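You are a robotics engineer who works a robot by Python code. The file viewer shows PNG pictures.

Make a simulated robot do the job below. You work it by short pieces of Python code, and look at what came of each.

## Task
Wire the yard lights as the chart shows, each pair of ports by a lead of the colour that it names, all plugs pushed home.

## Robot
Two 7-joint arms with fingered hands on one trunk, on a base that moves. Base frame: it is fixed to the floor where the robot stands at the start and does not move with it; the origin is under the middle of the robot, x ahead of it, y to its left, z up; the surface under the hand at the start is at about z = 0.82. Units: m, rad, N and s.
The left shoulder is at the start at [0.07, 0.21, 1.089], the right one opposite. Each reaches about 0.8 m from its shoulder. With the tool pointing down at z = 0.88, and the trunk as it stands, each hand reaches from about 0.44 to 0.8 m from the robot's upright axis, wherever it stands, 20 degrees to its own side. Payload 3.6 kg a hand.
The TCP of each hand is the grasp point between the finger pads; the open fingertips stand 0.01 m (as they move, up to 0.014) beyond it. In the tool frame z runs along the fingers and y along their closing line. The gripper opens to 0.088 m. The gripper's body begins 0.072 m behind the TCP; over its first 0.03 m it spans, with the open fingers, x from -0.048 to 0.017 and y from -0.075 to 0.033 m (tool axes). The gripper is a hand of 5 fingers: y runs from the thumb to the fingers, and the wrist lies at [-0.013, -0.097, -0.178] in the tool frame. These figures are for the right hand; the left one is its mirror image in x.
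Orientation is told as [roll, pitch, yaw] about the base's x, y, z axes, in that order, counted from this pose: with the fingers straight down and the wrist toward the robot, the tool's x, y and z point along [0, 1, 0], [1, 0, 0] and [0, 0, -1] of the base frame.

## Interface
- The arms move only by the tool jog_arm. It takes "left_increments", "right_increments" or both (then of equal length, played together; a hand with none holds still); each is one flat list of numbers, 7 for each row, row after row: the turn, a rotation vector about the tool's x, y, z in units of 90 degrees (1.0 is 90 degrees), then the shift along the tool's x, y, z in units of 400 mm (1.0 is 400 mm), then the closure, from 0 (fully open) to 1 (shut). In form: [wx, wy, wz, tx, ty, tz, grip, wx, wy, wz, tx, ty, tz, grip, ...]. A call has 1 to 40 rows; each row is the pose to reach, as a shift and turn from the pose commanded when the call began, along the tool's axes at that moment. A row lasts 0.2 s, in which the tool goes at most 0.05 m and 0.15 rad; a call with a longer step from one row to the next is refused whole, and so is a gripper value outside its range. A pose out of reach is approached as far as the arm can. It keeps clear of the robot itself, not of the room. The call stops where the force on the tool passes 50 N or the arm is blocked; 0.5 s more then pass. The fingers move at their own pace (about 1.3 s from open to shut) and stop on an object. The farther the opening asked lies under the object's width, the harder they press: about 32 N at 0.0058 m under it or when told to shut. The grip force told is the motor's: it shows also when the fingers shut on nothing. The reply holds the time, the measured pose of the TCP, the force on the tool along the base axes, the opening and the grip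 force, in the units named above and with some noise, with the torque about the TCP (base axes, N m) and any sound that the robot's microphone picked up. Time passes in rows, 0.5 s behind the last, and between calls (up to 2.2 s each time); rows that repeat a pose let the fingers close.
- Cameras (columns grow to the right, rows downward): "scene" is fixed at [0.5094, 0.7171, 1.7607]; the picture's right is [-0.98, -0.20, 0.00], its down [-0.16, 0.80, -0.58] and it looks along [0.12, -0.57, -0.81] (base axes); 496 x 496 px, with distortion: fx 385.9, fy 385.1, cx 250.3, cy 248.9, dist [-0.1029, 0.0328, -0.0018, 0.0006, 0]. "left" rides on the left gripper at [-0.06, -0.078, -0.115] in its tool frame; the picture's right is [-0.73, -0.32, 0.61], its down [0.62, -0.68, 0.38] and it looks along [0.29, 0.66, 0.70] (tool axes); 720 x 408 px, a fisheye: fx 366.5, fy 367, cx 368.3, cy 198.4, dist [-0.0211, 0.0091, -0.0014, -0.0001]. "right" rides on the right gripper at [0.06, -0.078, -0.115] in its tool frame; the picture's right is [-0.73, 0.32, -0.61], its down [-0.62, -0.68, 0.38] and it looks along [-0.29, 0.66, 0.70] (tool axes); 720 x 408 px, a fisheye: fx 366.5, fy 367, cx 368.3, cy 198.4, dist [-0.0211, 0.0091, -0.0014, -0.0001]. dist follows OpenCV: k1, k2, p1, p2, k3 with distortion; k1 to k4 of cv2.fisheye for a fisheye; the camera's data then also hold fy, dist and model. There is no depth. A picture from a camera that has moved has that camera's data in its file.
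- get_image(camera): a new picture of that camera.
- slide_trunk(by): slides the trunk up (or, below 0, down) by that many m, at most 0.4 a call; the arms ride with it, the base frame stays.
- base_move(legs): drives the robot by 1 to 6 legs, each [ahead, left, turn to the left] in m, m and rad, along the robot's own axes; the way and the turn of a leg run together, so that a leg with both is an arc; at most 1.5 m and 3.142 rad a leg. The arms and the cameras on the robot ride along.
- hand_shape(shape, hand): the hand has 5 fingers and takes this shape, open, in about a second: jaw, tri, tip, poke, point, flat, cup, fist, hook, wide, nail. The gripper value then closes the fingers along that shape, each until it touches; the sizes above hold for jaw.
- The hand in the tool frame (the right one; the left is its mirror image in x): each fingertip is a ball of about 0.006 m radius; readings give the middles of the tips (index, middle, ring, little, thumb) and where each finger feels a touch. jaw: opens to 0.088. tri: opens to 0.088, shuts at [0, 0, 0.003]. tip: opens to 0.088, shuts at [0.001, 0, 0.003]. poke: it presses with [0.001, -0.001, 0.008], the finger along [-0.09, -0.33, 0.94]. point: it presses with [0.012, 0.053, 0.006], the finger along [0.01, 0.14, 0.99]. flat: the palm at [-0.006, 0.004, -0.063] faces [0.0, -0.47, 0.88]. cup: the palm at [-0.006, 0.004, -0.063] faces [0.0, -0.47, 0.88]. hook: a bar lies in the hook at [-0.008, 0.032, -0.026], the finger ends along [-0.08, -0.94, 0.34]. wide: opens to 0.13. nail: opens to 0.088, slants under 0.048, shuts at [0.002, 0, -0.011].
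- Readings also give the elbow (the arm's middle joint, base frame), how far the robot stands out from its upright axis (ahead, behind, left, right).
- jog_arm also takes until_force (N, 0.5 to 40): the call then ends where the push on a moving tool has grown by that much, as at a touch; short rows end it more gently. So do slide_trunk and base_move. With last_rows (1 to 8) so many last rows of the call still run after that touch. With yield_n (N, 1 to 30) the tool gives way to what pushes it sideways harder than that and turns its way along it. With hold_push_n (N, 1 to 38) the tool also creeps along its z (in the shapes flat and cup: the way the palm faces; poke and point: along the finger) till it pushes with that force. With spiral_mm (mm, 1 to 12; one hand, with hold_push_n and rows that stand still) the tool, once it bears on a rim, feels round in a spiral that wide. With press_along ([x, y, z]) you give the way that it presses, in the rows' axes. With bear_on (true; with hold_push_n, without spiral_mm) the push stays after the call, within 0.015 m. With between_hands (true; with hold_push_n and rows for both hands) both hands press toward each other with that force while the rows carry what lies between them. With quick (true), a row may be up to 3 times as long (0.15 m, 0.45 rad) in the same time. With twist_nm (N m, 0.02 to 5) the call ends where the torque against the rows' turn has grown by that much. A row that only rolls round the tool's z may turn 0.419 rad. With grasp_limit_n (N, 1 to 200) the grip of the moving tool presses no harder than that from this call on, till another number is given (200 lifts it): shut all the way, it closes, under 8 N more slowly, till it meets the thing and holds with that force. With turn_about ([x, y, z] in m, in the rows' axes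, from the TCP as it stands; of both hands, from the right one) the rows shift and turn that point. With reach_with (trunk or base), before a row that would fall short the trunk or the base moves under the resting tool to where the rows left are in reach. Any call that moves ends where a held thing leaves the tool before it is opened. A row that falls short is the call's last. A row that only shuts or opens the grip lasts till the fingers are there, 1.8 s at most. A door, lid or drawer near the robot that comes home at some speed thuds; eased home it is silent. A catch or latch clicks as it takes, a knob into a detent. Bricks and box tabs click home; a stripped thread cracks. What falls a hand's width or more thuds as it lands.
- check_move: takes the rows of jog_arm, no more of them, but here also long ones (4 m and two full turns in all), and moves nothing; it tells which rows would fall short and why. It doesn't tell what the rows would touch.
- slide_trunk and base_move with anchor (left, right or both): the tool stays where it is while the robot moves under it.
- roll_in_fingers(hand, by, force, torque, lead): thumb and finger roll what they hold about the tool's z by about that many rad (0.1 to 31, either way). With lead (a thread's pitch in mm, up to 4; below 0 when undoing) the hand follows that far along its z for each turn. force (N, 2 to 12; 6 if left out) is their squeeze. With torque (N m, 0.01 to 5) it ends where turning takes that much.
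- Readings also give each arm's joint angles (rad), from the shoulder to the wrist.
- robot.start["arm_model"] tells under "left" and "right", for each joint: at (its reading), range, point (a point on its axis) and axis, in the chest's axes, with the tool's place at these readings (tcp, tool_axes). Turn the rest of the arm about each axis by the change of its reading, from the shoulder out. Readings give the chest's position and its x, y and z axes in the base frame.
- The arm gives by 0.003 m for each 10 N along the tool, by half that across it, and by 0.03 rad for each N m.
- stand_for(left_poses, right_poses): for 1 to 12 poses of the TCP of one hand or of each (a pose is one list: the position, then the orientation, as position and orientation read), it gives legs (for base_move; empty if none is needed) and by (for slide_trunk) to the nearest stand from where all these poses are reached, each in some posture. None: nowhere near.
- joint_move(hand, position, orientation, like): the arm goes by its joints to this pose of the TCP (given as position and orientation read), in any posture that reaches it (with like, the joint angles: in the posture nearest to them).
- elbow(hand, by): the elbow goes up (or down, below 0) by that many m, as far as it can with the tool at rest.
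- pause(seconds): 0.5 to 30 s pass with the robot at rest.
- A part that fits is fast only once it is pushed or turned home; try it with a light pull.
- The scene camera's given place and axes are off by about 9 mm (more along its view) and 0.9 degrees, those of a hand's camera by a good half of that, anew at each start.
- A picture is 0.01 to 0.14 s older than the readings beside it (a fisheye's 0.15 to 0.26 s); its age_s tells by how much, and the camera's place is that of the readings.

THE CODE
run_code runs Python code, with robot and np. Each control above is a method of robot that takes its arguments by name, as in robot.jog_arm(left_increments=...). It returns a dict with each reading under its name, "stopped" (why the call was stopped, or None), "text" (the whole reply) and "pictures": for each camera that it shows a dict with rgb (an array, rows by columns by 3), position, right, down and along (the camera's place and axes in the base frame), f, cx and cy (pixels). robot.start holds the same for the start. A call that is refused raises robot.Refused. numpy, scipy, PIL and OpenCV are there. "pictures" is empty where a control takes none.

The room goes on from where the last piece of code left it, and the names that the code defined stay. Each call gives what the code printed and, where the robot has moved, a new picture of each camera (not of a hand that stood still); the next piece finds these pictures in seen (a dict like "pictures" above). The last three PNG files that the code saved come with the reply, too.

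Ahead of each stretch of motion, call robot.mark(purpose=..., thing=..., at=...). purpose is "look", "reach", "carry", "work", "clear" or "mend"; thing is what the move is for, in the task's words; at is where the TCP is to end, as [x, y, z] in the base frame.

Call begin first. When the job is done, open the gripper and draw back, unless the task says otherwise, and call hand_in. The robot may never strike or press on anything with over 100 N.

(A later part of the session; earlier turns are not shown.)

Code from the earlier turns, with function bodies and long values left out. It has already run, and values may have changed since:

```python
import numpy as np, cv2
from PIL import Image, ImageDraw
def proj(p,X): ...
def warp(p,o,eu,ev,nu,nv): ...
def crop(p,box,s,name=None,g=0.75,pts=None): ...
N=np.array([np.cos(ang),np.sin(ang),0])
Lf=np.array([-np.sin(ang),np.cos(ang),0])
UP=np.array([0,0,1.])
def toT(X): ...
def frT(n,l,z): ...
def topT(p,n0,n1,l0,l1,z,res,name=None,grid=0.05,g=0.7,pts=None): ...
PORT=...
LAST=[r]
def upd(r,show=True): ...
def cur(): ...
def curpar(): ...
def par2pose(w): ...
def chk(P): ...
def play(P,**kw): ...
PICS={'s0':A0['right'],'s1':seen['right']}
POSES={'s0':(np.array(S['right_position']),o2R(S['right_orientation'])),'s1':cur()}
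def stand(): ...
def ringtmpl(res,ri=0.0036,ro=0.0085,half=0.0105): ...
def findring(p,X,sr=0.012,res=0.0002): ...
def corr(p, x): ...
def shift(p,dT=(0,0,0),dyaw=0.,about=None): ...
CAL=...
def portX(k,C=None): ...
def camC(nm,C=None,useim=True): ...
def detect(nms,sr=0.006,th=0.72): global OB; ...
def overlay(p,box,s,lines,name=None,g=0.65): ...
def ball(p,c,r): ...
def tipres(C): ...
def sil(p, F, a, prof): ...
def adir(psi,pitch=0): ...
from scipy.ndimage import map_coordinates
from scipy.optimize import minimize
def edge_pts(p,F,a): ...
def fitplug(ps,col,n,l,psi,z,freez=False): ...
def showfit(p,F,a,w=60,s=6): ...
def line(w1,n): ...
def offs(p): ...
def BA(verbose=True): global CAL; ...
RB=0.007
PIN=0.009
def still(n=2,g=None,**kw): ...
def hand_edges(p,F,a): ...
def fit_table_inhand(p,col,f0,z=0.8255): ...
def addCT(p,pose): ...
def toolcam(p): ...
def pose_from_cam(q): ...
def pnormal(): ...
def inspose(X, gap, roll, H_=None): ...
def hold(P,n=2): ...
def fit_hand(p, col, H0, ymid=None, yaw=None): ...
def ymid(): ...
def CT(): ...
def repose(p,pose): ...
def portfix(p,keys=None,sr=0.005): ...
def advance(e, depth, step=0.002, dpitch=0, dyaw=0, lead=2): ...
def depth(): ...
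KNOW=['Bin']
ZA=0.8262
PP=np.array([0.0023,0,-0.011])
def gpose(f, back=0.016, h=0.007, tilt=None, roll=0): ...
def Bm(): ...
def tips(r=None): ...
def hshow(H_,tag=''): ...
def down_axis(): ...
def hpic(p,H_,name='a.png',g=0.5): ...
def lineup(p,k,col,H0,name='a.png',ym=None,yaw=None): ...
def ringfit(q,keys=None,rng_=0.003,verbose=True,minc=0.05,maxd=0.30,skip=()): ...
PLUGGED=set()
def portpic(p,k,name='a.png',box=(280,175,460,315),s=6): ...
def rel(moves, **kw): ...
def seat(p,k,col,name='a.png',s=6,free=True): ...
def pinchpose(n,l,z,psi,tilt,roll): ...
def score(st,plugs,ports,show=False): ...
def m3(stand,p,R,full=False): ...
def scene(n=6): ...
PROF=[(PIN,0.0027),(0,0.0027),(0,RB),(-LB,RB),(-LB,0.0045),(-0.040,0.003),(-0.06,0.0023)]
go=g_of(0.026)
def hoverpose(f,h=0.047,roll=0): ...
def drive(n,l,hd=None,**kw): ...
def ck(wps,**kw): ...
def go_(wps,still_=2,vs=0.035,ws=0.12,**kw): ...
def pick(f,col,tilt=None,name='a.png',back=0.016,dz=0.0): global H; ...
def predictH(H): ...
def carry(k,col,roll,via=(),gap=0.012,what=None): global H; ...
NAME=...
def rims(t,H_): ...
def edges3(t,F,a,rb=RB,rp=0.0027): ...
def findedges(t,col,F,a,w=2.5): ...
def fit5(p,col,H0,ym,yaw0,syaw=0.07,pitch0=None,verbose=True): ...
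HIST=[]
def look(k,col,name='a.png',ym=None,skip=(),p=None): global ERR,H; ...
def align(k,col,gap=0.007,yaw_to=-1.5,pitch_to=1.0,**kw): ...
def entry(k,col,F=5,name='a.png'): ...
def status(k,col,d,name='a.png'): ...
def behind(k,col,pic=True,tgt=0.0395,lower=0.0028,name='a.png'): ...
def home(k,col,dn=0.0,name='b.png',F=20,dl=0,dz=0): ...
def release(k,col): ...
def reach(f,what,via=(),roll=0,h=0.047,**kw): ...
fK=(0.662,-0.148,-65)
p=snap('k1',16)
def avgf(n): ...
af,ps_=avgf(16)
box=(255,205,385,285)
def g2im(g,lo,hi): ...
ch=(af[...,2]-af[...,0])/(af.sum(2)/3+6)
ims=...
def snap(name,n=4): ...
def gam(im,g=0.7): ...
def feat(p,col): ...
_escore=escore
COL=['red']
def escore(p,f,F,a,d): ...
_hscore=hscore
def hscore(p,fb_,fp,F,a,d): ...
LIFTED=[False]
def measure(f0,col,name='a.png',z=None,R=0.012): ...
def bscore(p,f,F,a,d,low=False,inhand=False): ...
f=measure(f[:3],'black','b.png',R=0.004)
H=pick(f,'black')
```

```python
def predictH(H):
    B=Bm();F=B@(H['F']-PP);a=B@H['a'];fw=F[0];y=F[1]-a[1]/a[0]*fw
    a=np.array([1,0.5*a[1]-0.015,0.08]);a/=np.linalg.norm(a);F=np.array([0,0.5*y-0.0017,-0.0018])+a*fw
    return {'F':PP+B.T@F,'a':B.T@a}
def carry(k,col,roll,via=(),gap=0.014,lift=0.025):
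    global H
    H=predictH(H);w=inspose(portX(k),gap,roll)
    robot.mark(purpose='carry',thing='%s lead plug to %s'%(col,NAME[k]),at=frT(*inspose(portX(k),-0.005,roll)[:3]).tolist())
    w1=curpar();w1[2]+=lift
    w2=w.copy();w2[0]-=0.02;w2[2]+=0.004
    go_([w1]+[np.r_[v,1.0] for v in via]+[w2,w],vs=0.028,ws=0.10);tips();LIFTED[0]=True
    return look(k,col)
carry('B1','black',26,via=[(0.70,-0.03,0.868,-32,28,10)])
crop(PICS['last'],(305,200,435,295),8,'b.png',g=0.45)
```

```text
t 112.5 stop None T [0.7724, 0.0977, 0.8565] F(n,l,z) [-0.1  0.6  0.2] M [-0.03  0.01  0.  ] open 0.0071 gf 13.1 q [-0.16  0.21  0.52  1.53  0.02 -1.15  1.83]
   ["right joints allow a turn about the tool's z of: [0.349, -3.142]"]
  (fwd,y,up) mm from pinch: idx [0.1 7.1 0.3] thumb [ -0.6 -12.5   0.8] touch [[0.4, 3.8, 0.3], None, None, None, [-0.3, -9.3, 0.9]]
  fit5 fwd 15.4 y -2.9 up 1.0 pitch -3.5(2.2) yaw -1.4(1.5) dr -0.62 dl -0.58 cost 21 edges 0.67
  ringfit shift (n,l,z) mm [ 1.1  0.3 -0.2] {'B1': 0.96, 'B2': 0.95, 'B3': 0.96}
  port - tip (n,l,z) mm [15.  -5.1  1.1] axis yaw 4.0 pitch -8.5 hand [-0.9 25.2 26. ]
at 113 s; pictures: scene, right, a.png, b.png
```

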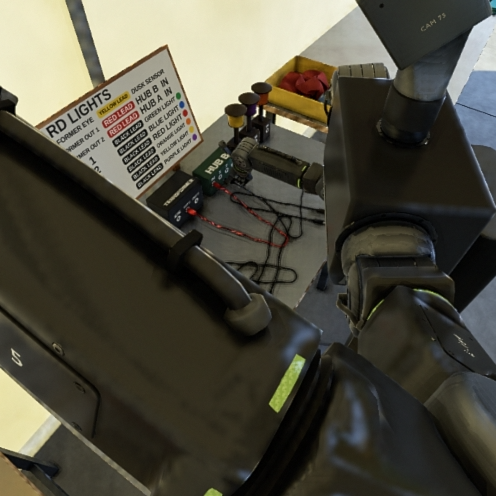

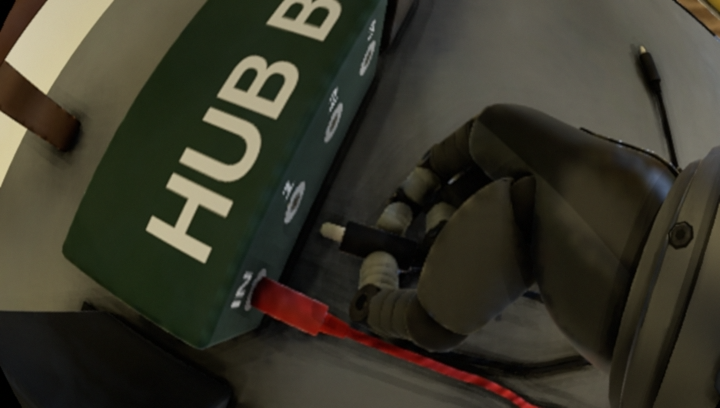

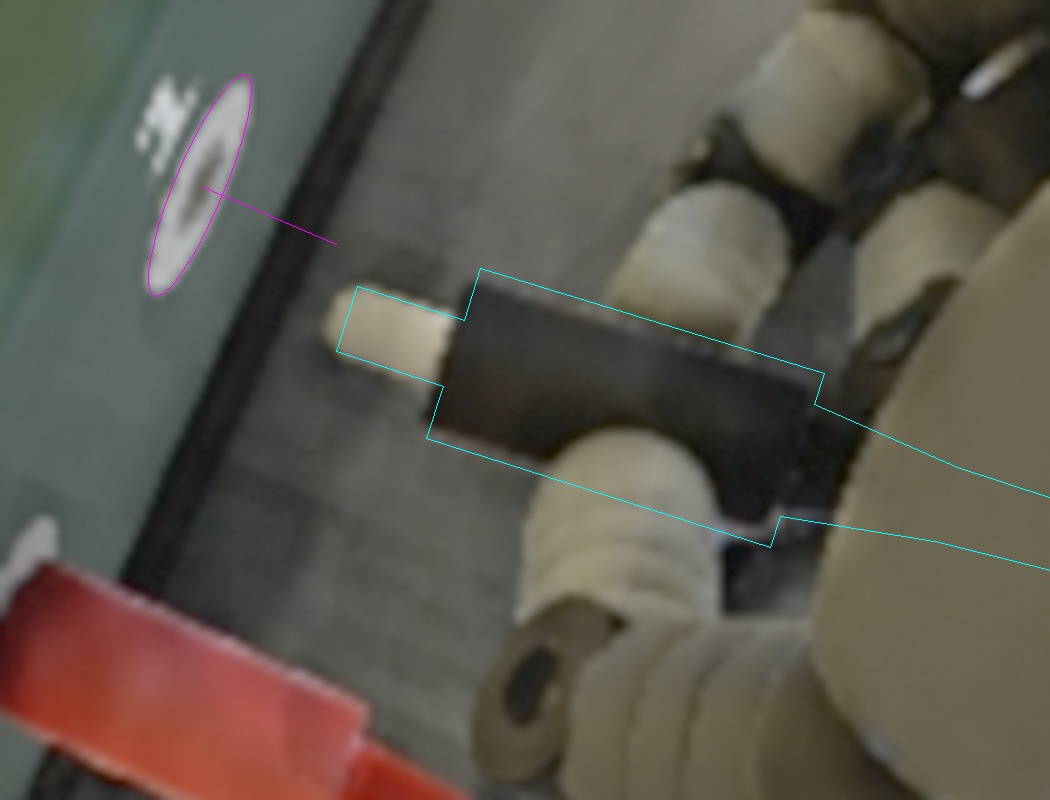

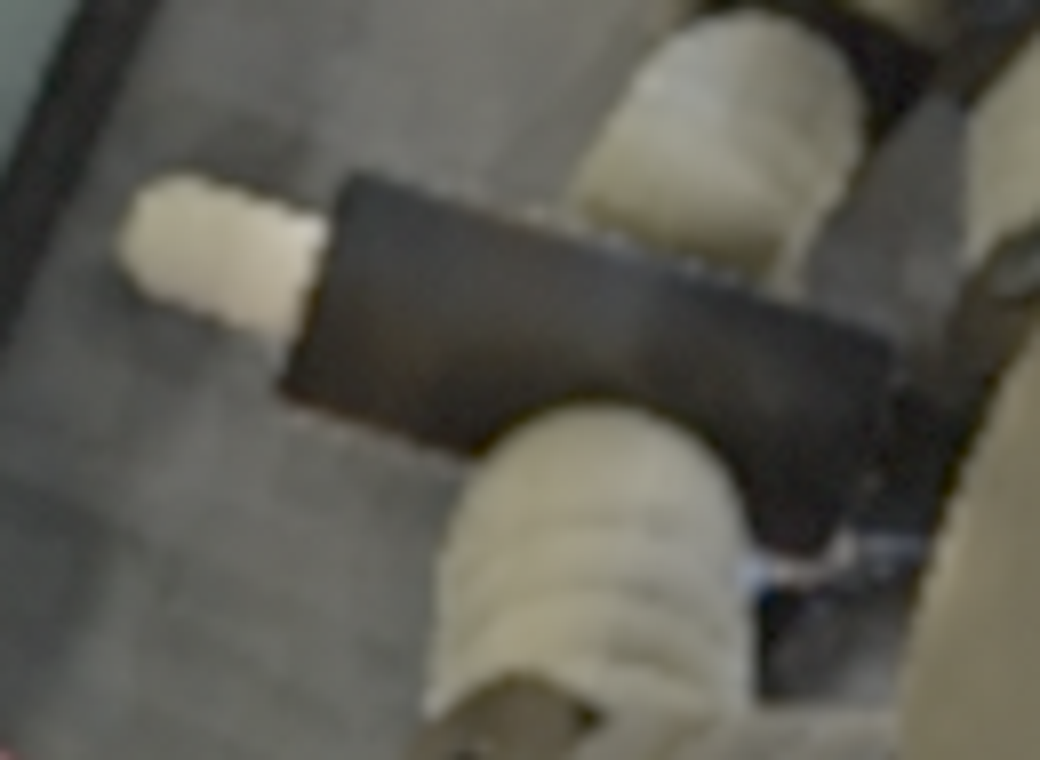

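```python
_h=open('hfit.py').read()
_h=_h.replace("f=feat(t,col)*(100 if col!='black' else 50)","f=feat(t,col)*100 if col!='black' else -lum")
_h=_h.replace("(12 if col!='black' else 7)","(12 if col!='black' else 4)")
_h=_h.replace("x[5]/0.0004,x[6]/0.0004,x[7]/0.0005]","(x[5]+(0.0005 if col=='black' else 0.00025))/0.0004,x[6]/0.0004,x[7]/0.0005,(x[2]-0.07)/0.08]")
_h=_h.replace("return {'F':F,'a':a,'s':Wt.mean()}","global EDG;EDG=(E,Wt,K,((proj(t,edges3(t,F,a,rb=RB+x[5],rp=0.0027+x[6])[0])-E)*nv).sum(1))\n    return {'F':F,'a':a,'s':Wt.mean()}")
open('hfit.py','w').write(_h);exec(_h)
look('B1','black',p=PICS['last'])
E,Wt,K,rs=EDG
for k in range(6):print(k,rs[K==k].round(1),Wt[K==k].mean().round(2))
crop(PICS['last'],(305,200,435,295),8,'b.png',g=0.45,pts=E[Wt>0.3])
```

```text
fit5 fwd 15.7 y -2.9 up 1.1 pitch 0.1(1.9) yaw -3.9(1.3) dr -0.62 dl -0.68 cost 41 edges 0.87
  ringfit shift (n,l,z) mm [ 1.1  0.3 -0.2] {'B1': 0.96, 'B2': 0.95, 'B3': 0.96}
  port - tip (n,l,z) mm [14.6 -5.4 -0.8] axis yaw 4.7 pitch -4.2 hand [-0.9 25.2 26. ]
0 [ 0.4  0.3  0.5  0.2 -3.1 -2.8 -2.7 -2.4 -2.8 -3.   0.5  0.4  0.6  0.3  0.3  0.1 -0. ] 0.82
1 [-0.1  0.1  0.   0.1 -0.   0.2  0.4  0.1 -0.4 -0.3] 0.99
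2 [-0.1 -0.3  0.   0.2  0.  -0.1  0.2  0.2] 0.89
3 [ 0.1 -0.2  0.1 -0.   0.1] 1.0
4 [ 0.2  0.  -0.2 -0.3  0.1  0.1 -0.2 -0.2  0.1  0.2] 1.0
5 [0.  1.9 2.  2.2] 0.23
at 113 s; pictures: a.png, b.png
```

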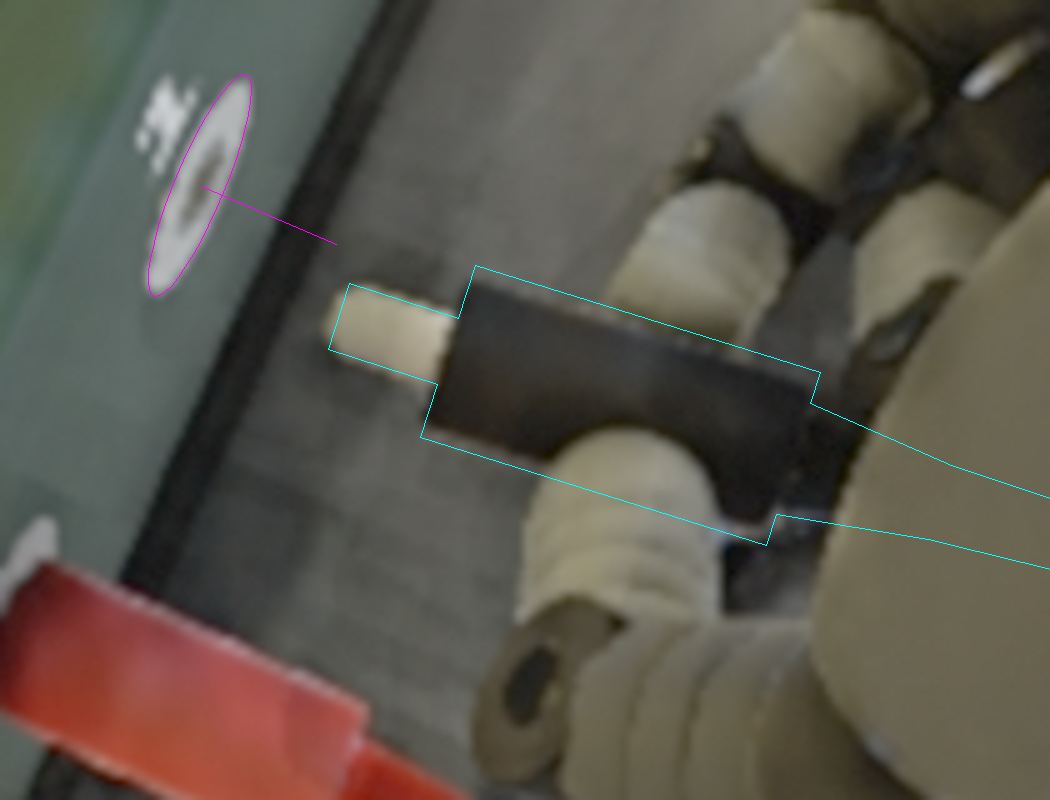

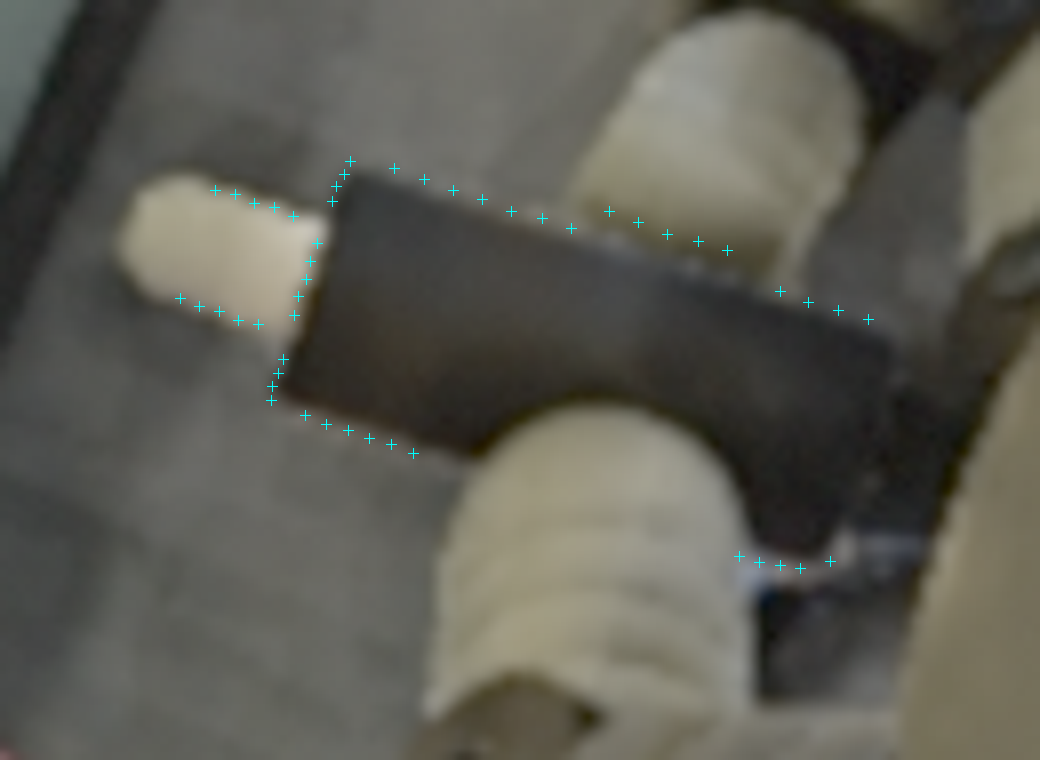

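```python
_h=open('hfit.py').read()
_h=_h.replace("P,Nn,K=edges3(t,F,a);uv","P,Nn,K=edges3(t,F,a,rb=RB-(0.0006 if col=='black' else 0.00025));uv").replace("loss='soft_l1')","loss='cauchy',f_scale=1.5)")
open('hfit.py','w').write(_h);exec(_h)
def look(k,col,name='a.png',ym=None,skip=(),p=None):
    global H,ERR
    COL[0]=col;LIFTED[0]=True
    p=p or snap('last',8);HIST.append((k,col,p,cur()));ym=(0.6*ymid()+0.4*-0.003) if ym is None else ym
    ft=LAST[0]['right_fingertips'];d=Bm()@(np.array(ft[0])-ft[4]);yw=-0.65*d[0]/d[1]
    Hh=fit_hand(p,col,H,ymid=ym,yaw=yw);Hh=fit5(p,col,Hh,ym,yw,0.08)
    B=Bm();a=B@Hh['a'];F=B@(Hh['F']-PP);G=F-a*F[0]/a[0];a2=a/a[0]+np.array([0,0.017,-0.026])*(0.3 if col=='black' else 1);H={'F':PP+B.T@(G+a2*F[0]),'a':B.T@a2/np.linalg.norm(a2),'s':Hh['s']}
    q,ks,x=ringfit(corr(p,CAL['mount']['R']),skip=skip)
    tp,tR=pose_from_cam(q);tip=tp+tR@(H['F']+PIN*H['a']);a=toT(tR@H['a']);X=portX(k);e=toT(X-tip);nn=pnormal()
    ERR=(e,np.degrees(a[1]-nn@Lf),np.degrees(a[2]))
    print('  port - tip (n,l,z) mm',(e*1000).round(1),'axis yaw %.1f pitch %.1f'%ERR[1:],'hand',curpar()[3:6].round(1))
    t=np.linspace(0,2*np.pi,40)[:,None]
    overlay(q,(255,165,465,325),5,[(sil(q,tp+tR@H['F'],tR@H['a'],PROF),(0,255,255)),(X+0.0096*(np.cos(t)*Lf+np.sin(t)*UP),(255,0,255)),(np.array([X,X-0.012*nn]),(255,0,255))],name,0.5)
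    return ERR
look('B1','black',p=PICS['last']);align('B1','black')
```

```text
fit5 fwd 15.9 y -2.7 up 0.6 pitch 2.0(1.7) yaw -4.9(1.2) dr -0.91 dl -0.52 cost 11 edges 0.95
  ringfit shift (n,l,z) mm [ 1.1  0.3 -0.2] {'B1': 0.96, 'B2': 0.95, 'B3': 0.96}
  port - tip (n,l,z) mm [14.3 -5.6 -1.7] axis yaw 5.0 pitch -0.9 hand [-0.9 25.2 26. ]
t 113.4 stop None T [0.781, 0.0932, 0.8527] F(n,l,z) [-0.3 -0.2 -0.4] M [ 0.02 -0.02 -0.01] open 0.0071 gf 13.0 q [-0.14  0.22  0.49  1.5  -0.03 -1.13  1.99]
   ["right joints allow a turn about the tool's z of: [1.396, -6.283]"]
  (fwd,y,up) mm from pinch: idx [0.1 7.1 0.3] thumb [ -0.6 -12.5   0.8] touch [[1.4, 4.0, 0.5], None, None, None, [-1.2, -8.6, 1.0]]
  fit5 fwd 16.1 y -2.5 up 0.3 pitch 3.8(1.9) yaw -6.1(1.3) dr -1.01 dl -0.21 cost 10 edges 0.91
  ringfit shift (n,l,z) mm [ 0.7 -0.3 -0.3] {'B1': 0.92, 'B2': 0.95, 'B3': 0.94}
  port - tip (n,l,z) mm [6.4 1.9 1. ] axis yaw -1.1 pitch 3.0 hand [-6.4 27.2 25.8]
at 114 s; pictures: scene, right, a.png
```

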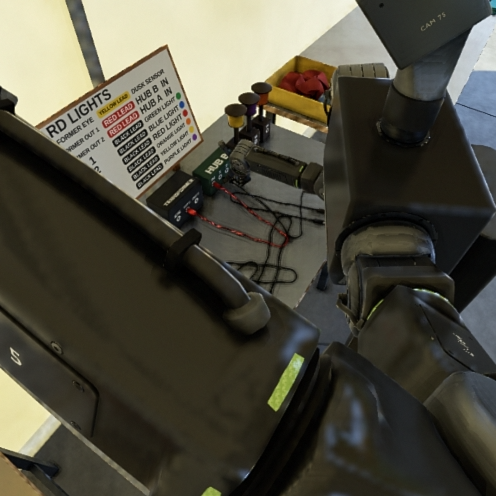

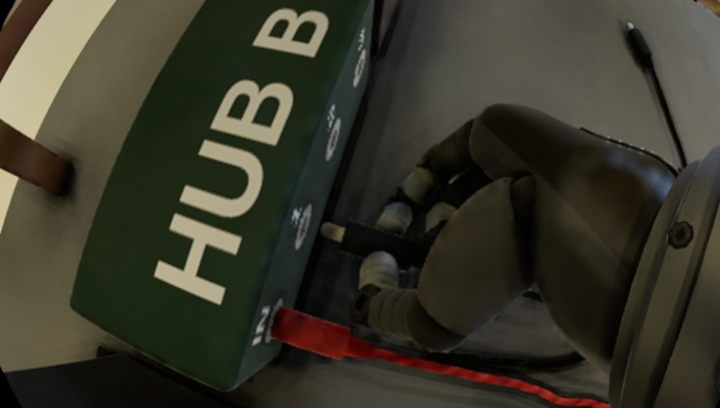

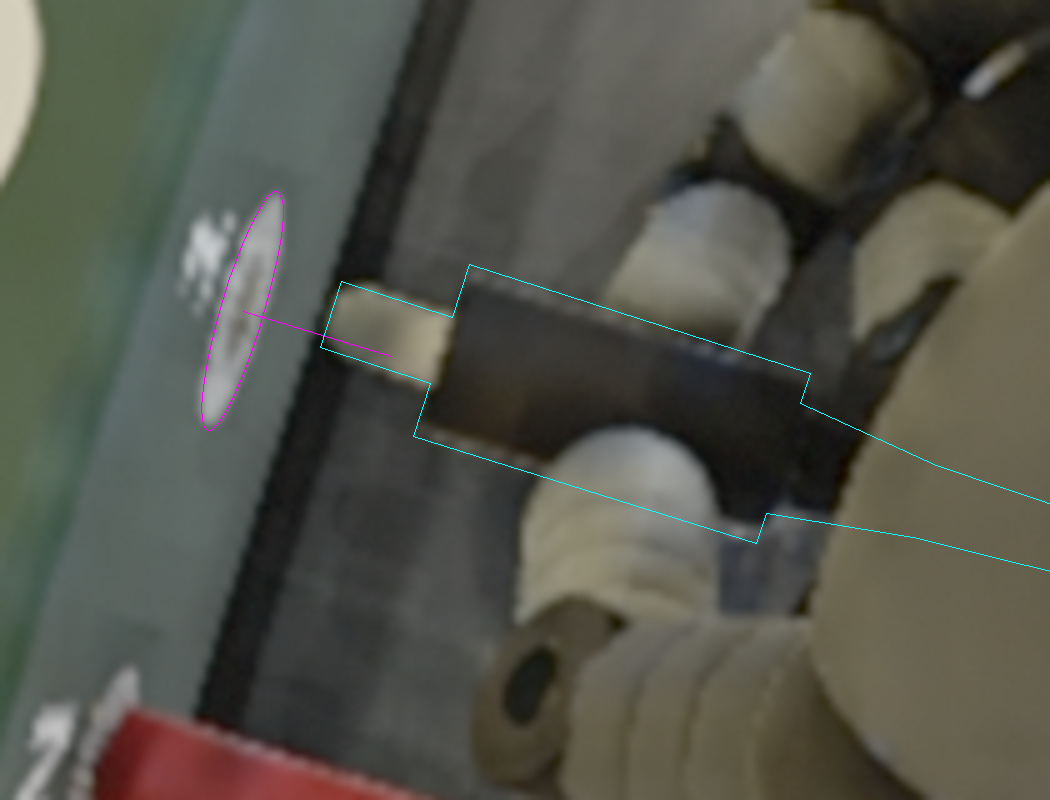

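```python
def entry(k,col,F=7,name='a.png',de=(0,0,0)):
    e,yw,pt=ERR;e=e+np.array(de);KNOW[0]=k
    robot.mark(purpose='work',thing='%s lead plug into %s'%(col,NAME[k]),at=(cur()[0]+pnormal()*(e[0]+0.009)).tolist())
    p0=cur()[0];r=upd(robot.jog_arm(right_increments=advance(e,0.0135,step=0.0022),until_force=F));tips()
    return status(k,col,e[0]-(cur()[0]-p0)@pnormal(),name)
din=entry('B1','black',de=(0,0,0.0005))
```

```text
t 116.0 stop stopped in row 10 (right hand): the force on the tool changed by as much as was asked; the commanded pose now lies on the row's line, as far along as the tool got T [0.79, 0.0946, 0.8544] F(n,l,z) [-3.3  0.9 -0.3] M [-0.01 -0.05 -0.03] open 0.0075 gf 13.2 q [-0.1   0.23  0.49  1.46 -0.04 -1.13  1.99]
   ["right joints allow a turn about the tool's z of: [1.571, -3.142]", "stopped in row 10 (right hand): the force on the tool changed by as much as was asked; the commanded pose now lies on the row's line, as far along as the tool got"]
  (fwd,y,up) mm from pinch: idx [0.1 7.1 0.3] thumb [ -0.6 -12.5   0.8] touch [[0.8, 4.0, 0.1], None, None, None, [1.2, -9.6, 0.9]]
  hand says pin 2.5 mm in; plug gave back -1.2 mm in the hand -> 3.8 mm in
at 116 s; pictures: scene, right, a.png
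```

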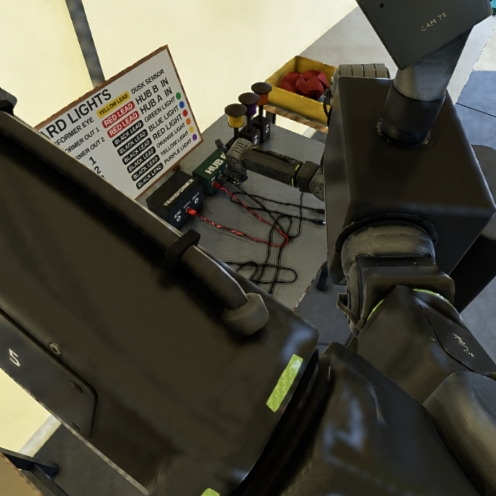

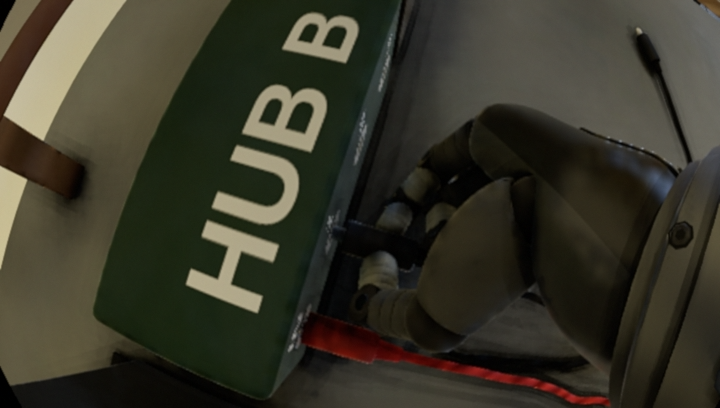

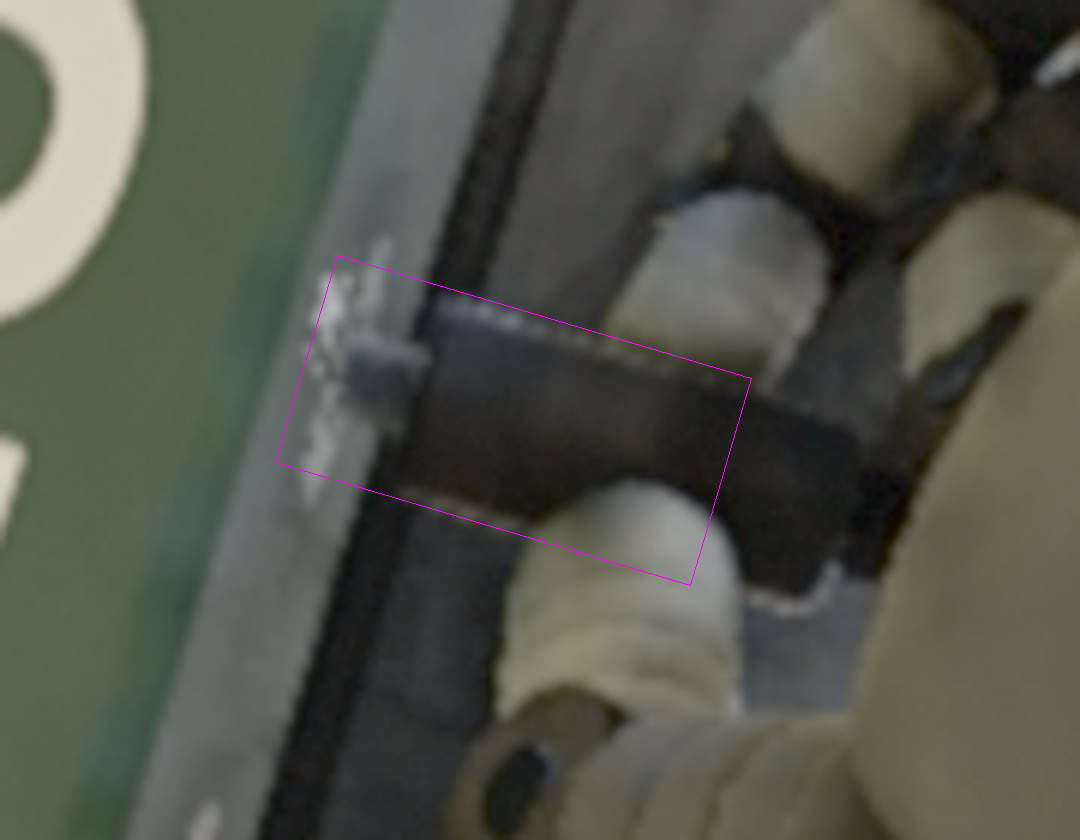

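```python
r=rel([(0.002*i,0,0,1.0) for i in range(1,6)],until_force=7.5);tips()
def seat(p,k,col,name='a.png',s=6):
    q,ks,x=ringfit(corr(p,CAL['mount']['R']),skip=(k,));X=portX(k);nn=pnormal();ll=np.cross(UP,nn);f_=feat(q,col)
    v=X-q['position'];b=np.cross(nn,v);b/=np.linalg.norm(b)
    def mk(x):
        a=nn+b*x[2]*0.05;a/=np.linalg.norm(a);return X-nn*x[0]*1e-3+b*x[1]*1e-3,a
    def c(x,d): return -_escore(q,f_,*mk(x),d)+0.002*(x[1]**2+x[2]**2)
    best=None
    for x in (np.array([0.3,0,0]),np.array([4.,0,0])):
        for d in (0.0025,0.0012):
            so=minimize(c,x,args=(d,),method='Nelder-Mead',options=dict(initial_simplex=np.vstack([x,x+np.eye(3)*0.7]),xatol=0.02,fatol=1e-5));x=so.x
        if best is None or so.fun<best.fun:best=so
    x=best.x
    print('  seat',k,'gap %.1f mm, off %.1f mm, angle %.1f deg, score %.2f'%(x[0],x[1],np.degrees(x[2]*0.05),-best.fun))
    u,v_=proj(q,X-0.015*nn)[0];t=np.linspace(0,2*np.pi,40)[:,None]
    overlay(q,(u-85,v_-60,u+85,v_+60),s,[(sil(q,*mk(x),PROF[1:5]),(0,255,255)),(X+0.0096*(np.cos(t)*ll+np.sin(t)*UP),(255,0,255))],name,0.45)
    tp,tR=pose_from_cam(q);d=toT(tp+tR@PP-X);print('  pinch - port (n,l,z) mm',(d*1000).round(1))
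    return x,d
x,d=behind('B1','black',lower=0.0003)
```

```text
t 117.3 stop stopped in row 4 (right hand): the force on the tool changed by as much as was asked; the commanded pose now lies on the row's line, as far along as the tool got T [0.7942, 0.0942, 0.8539] F(n,l,z) [-5.4 -0.8  0.4] M [-0.02 -0.08 -0.03] open 0.0069 gf 13.0 q [-0.1   0.24  0.49  1.45 -0.04 -1.13  1.98]
   ["right joints allow a turn about the tool's z of: [1.571, -3.142]", "stopped in row 4 (right hand): the force on the tool changed by as much as was asked; the commanded pose now lies on the row's line, as far along as the tool got"]
  (fwd,y,up) mm from pinch: idx [0.1 7.1 0.3] thumb [ -2.7 -12.3   0.5] touch [[0.9, 4.1, -0.0], None, None, None, [-0.7, -8.2, -0.2]]
t 119.7 stop None T [0.7734, 0.0949, 0.8522] F(n,l,z) [0.6 0.4 0.3] M [ 0.04 -0.03 -0.02] open 0.0233 gf 0.0 q [-0.18  0.22  0.48  1.53 -0.02 -1.14  2.02]
   ["right joints allow a turn about the tool's z of: [1.396, -6.283]"]
  ringfit shift (n,l,z) mm [ 0.  -0.4  0.5] {'B2': 0.96, 'B3': 0.97}
  seat B1 gap 3.5 mm, off 1.3 mm, angle 1.7 deg, score 0.25
  pinch - port (n,l,z) mm [-40.2  -1.7  -3.3]
at 120 s; pictures: scene, right, a.png
```

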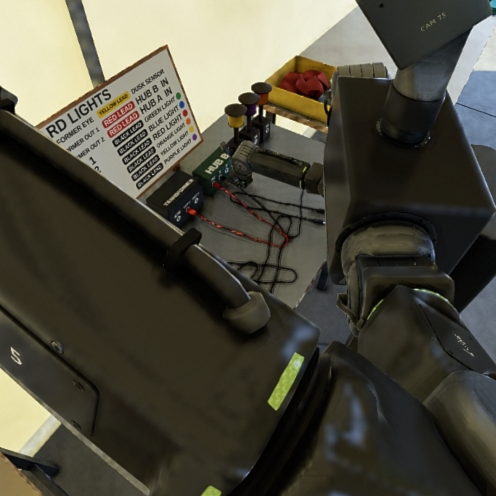

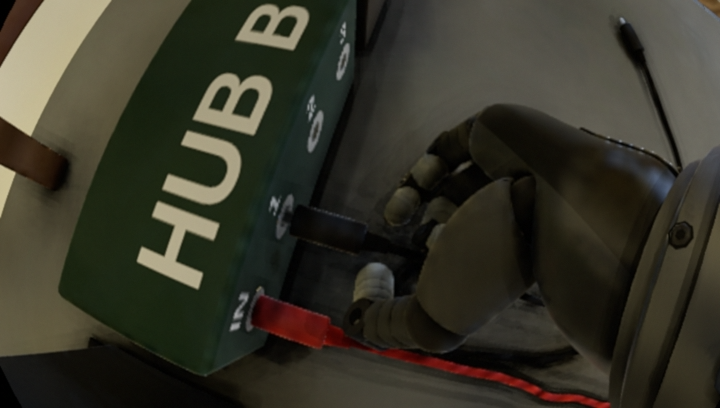

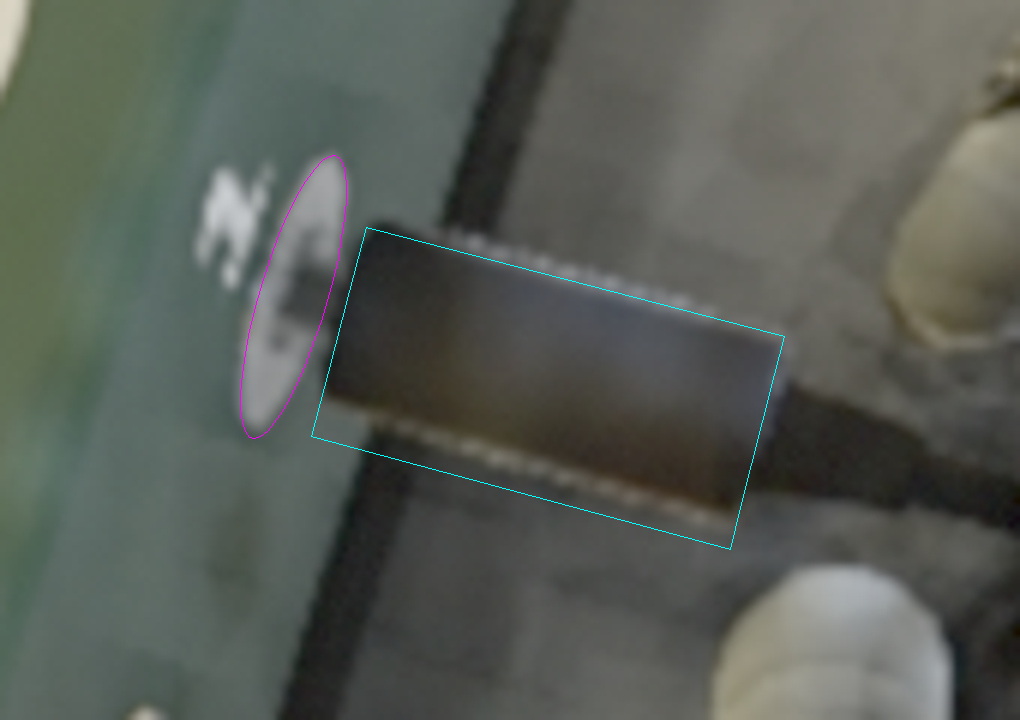

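```python
_seat=seat
def seat(p,k,col,name='a.png',s=6):
    global RB
    RB=0.0061 if col=='black' else 0.0068
    try: return _seat(p,k,col,name,s)
    finally: RB=0.007
def home(k,col,x,d,F=19,name='b.png'):
    if not 1.5<x[0]<6.5: raise RuntimeError('odd gap')
    c=np.array([-0.0345-x[0]*1e-3,-0.0016,-0.0016])-d;c=np.clip(c,-0.004,0.004)
    r=rel([(c[0],c[1],c[2],1.0)]*2,grasp_limit_n=11);tips()
    r=rel([(0.0028*i,0,0,1.0) for i in range(1,9)],until_force=F);tips()
    ok='snap' in r['text'];print('  snap heard:',ok)
    if not ok: seat(snap('last',6),k,col,name)
    return ok
def release(k,col):
    Fn=max(0,-np.array(LAST[0]['right_wrist_force'])@pnormal());un=Fn*0.00055
    r=rel([(-un,0,0,1.0),(-un-0.0025,0,0,1.0),(-un-0.0025,0,0,1.0),(-un-0.0025,0,0,1.0)])
    x,d=seat(snap('last',6),k,col,'c.png')
    if x[0]>1.6: raise RuntimeError('not home')
    PLUGGED.add(k)
    robot.mark(purpose='clear',thing='%s lead plug in %s'%(col,NAME[k]),at=(cur()[0]+0.03*UP-0.012*N).tolist())
    r=rel([(0,0,0,go),(-0.003,0,0.014,go),(-0.012,0,0.032,go)])
if home('B1','black',x,d): release('B1','black')
sc_=scene();topT(sc_,0.35,0.85,-0.3,0.6,0.823,0.0006,'a.png')
```

```text
t 120.7 stop None T [0.7749, 0.093, 0.8543] F(n,l,z) [-0.3  0.3  0.1] M [-0.02  0.    0.  ] open 0.0065 gf 0.0 q [-0.17  0.23  0.48  1.53 -0.02 -1.14  2.01]
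   ["right joints allow a turn about the tool's z of: [1.396, -6.283]"]
  (fwd,y,up) mm from pinch: idx [ 1.1  7.  -0.3] thumb [ -1.7 -12.7   0.3] touch [[0.5, 2.5, -1.6], None, None, None, [6.9, -7.4, -2.3]]
t 122.6 stop stopped in row 7 (right hand): the force on the tool changed by as much as was asked; the commanded pose now lies on the row's line, as far along as the tool got T [0.7788, 0.0944, 0.8551] F(n,l,z) [-7.8 -1.6  0.9] M [-0.02 -0.08 -0.02] open 0.002 gf 10.9 q [-0.15  0.23  0.48  1.51 -0.03 -1.15  2.01]
   ["right joints allow a turn about the tool's z of: [1.396, -6.283]", 'heard: snap', "stopped in row 7 (right hand): the force on the tool changed by as much as was asked; the commanded pose now lies on the row's line, as far along as the tool got"]
  (fwd,y,up) mm from pinch: idx [ 1.5  5.1 -0.6] thumb [ -2.  -10.6   1. ] touch [[5.0, 1.7, -2.8], None, None, None, [4.3, -6.7, -3.6]]
  snap heard: True
t 123.4 stop None T [0.7765, 0.0948, 0.8559] F(n,l,z) [ 4.6 -1.3 -0.6] M [0.01 0.08 0.01] open 0.0 gf 11.2 q [-0.16  0.22  0.48  1.53 -0.03 -1.15  2.01]
   ["right joints allow a turn about the tool's z of: [1.396, -6.283]"]
  ringfit shift (n,l,z) mm [ 2.   0.6 -0.5] {'B2': 0.95, 'B3': 0.96}
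  seat B1 gap 0.6 mm, off 0.5 mm, angle -2.6 deg, score 0.46
  pinch - port (n,l,z) mm [-35.   -0.8  -0.6]
t 125.2 stop None T [0.7637, 0.0957, 0.8872] F(n,l,z) [0.  1.3 0.4] M [ 0.01  0.01 -0.02] open 0.0265 gf 0.1 q [-0.22  0.2   0.51  1.69 -0.01 -1.25  1.99]
   ["right joints allow a turn about the tool's z of: [0.175, -6.283]"]
at 125 s; pictures: scene, right, c.png, a.png
```

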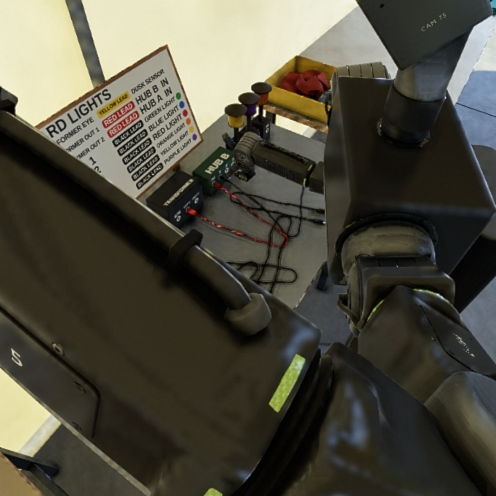

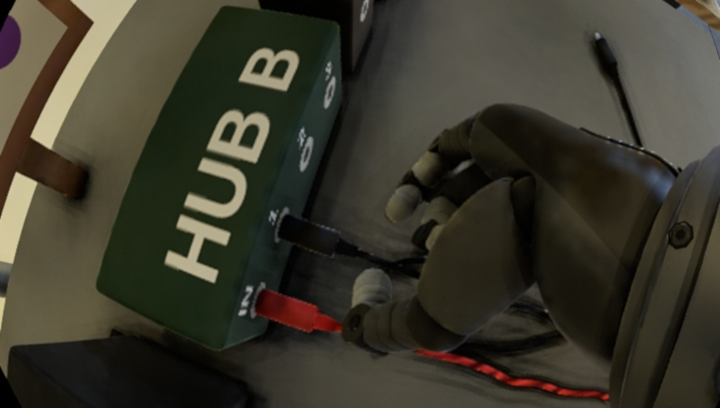

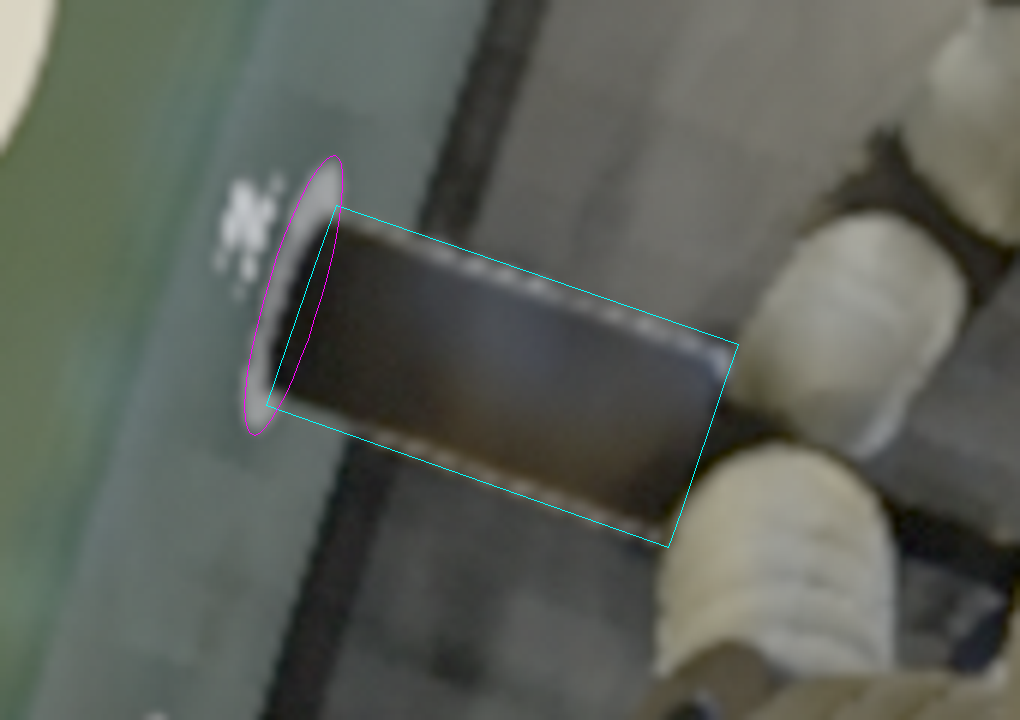

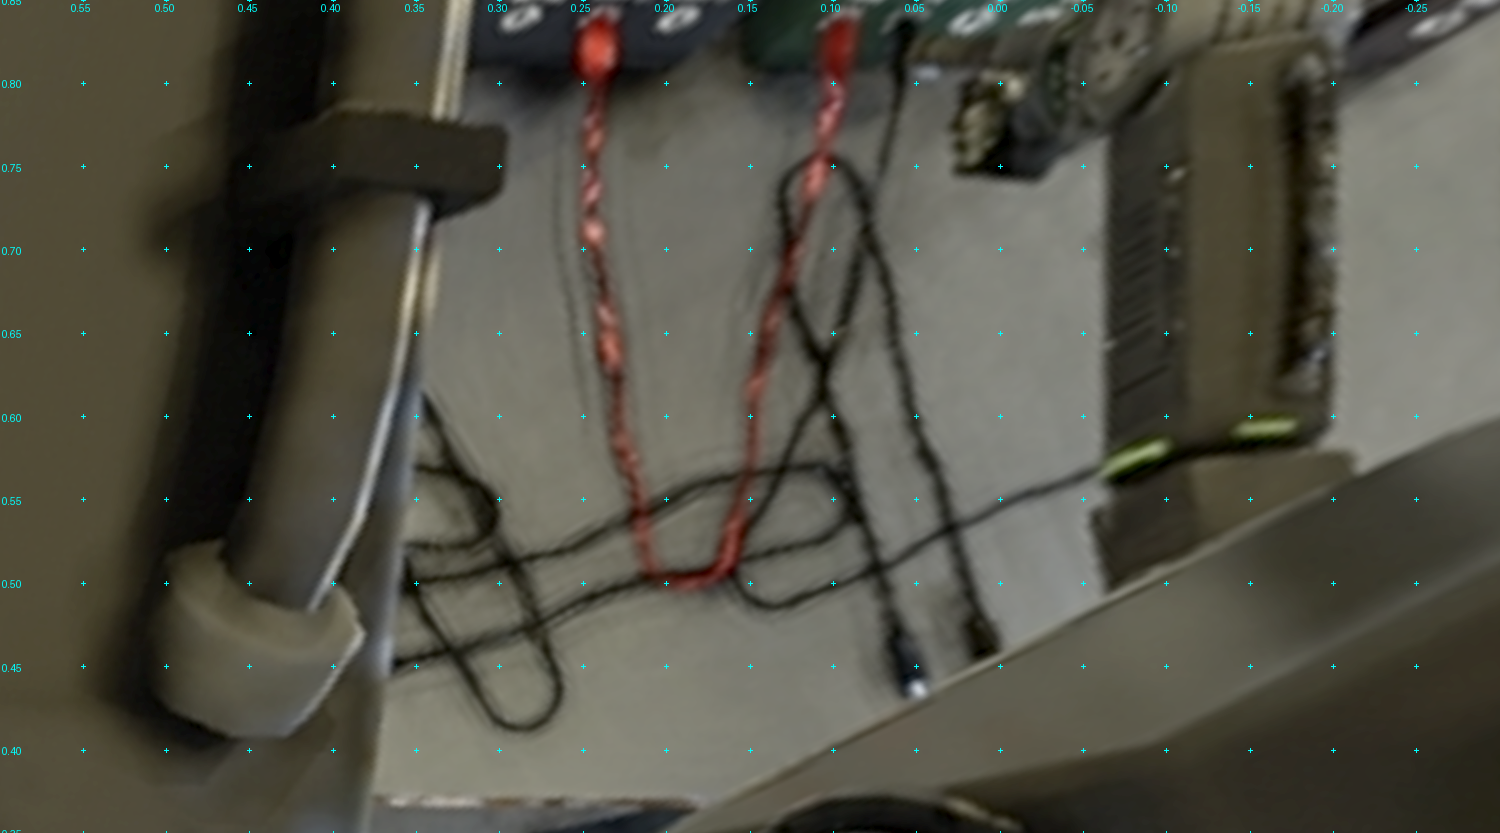

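```python
st=stand()
for z in (1.386,1.35,1.32,1.29):
    s2=(st[0],st[1],st[2],z)
    print(z,'pick',[round(float(m3(s2,*pinchpose(0.607,-0.145+d,zz,-63,35,0))),2) for d,zz in((0,0.827),(0.03,0.87))],
      {k:[round(float(m3(s2,*pinchpose(0.797,PORT[k],0.866,-6,33,ro))),2) for ro in(-8,0,8)] for k in('orange','purple','yellow')},
      'B2',round(float(m3(s2,*pinchpose(0.775,0.054,0.866,-6,27,26))),2),'K6',round(float(m3(s2,*pinchpose(0.47,0.02,0.83,198,30,0))),2),'K4',round(float(m3(s2,*pinchpose(0.447,0.385,0.87,95,30,0))),2))
q=corr(PICS['a1'],CAL['mount']['R']);Image.fromarray(gam(warp(q,frT(0.78,-0.0525,1.06),0.0003*N,-0.0003*UP,500,700),0.6)).save('a.png')
q=corr(snap('last',4),CAL['mount']['R']);topT(q,0.5,0.85,-0.3,0.1,ZA,0.0005,'b.png')
```

```text
1.386 pick [0.55, 0.26] {'orange': [-0.09, -0.01, -0.08], 'purple': [0.5, 0.54, 0.55], 'yellow': [0.6, 0.62, 0.61]} B2 0.42 K6 0.42 K4 0.57
1.35 pick [0.5, 0.2] {'orange': [0.37, 0.38, 0.35], 'purple': [0.7, 0.68, 0.67], 'yellow': [0.55, 0.54, 0.53]} B2 0.36 K6 0.43 K4 0.42
1.32 pick [0.47, 0.11] {'orange': [0.56, 0.56, 0.53], 'purple': [0.65, 0.62, 0.64], 'yellow': [0.51, 0.49, 0.47]} B2 0.3 K6 0.45 K4 0.3
1.29 pick [0.24, 0.06] {'orange': [0.7, 0.7, 0.67], 'purple': [0.6, 0.58, 0.63], 'yellow': [0.47, 0.44, 0.39]} B2 0.26 K6 0.38 K4 0.19
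at 125 s; pictures: a.png, b.png
```

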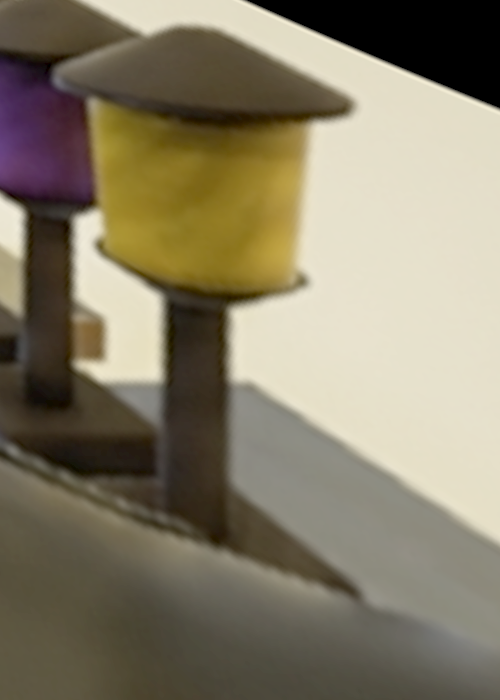

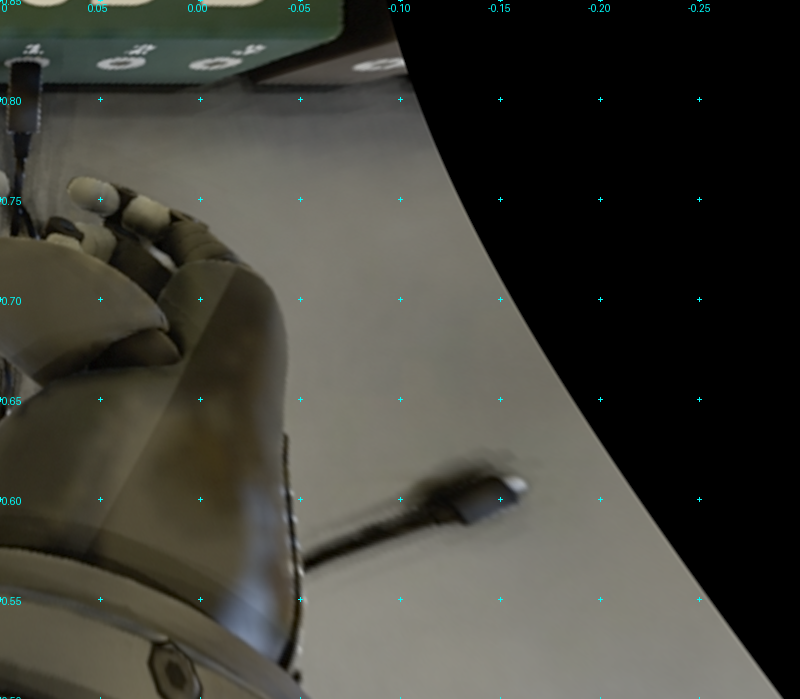

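```python
TILT=35
fK=(0.604,-0.153,-66)
reach(fK,'second plug of the black lead',via=[(0.68,0.0,0.895,-35,32,10)],h=0.047+0.036,still_=0)
upd(robot.slide_trunk(by=-0.036));upd(robot.pause(seconds=0.5))
f=measure(fK,'black')
```

```text
t 128.1 stop None T [0.5912, -0.1082, 0.8921] F(n,l,z) [-0.6 -0.  -0.1] M [0.   0.02 0.05] open 0.0265 gf 0.1 q [ 0.02 -0.03  1.14  1.53 -0.9  -1.41  2.37]
   ["right joints allow a turn about the tool's z of: [2.443, -3.142]"]
t 129.2 stop None T [0.5911, -0.1076, 0.8558] F(n,l,z) [-0.3  0.3 -0.1] M [-0.03 -0.   -0.03] open 0.0265 gf 0.0 q [ 0.03 -0.04  1.14  1.53 -0.9  -1.41  2.37]
t 129.7 stop None T [0.591, -0.1076, 0.8558] F(n,l,z) [-0.1 -0.3  0.9] M [-0.02 -0.01  0.01] open 0.0265 gf 0.1 q [ 0.03 -0.04  1.14  1.53 -0.9  -1.41  2.37]
plug [0.6074, -0.1476, -67.9494, 0.8262] score 0.61
at 130 s; pictures: scene, right, left, a.png
```

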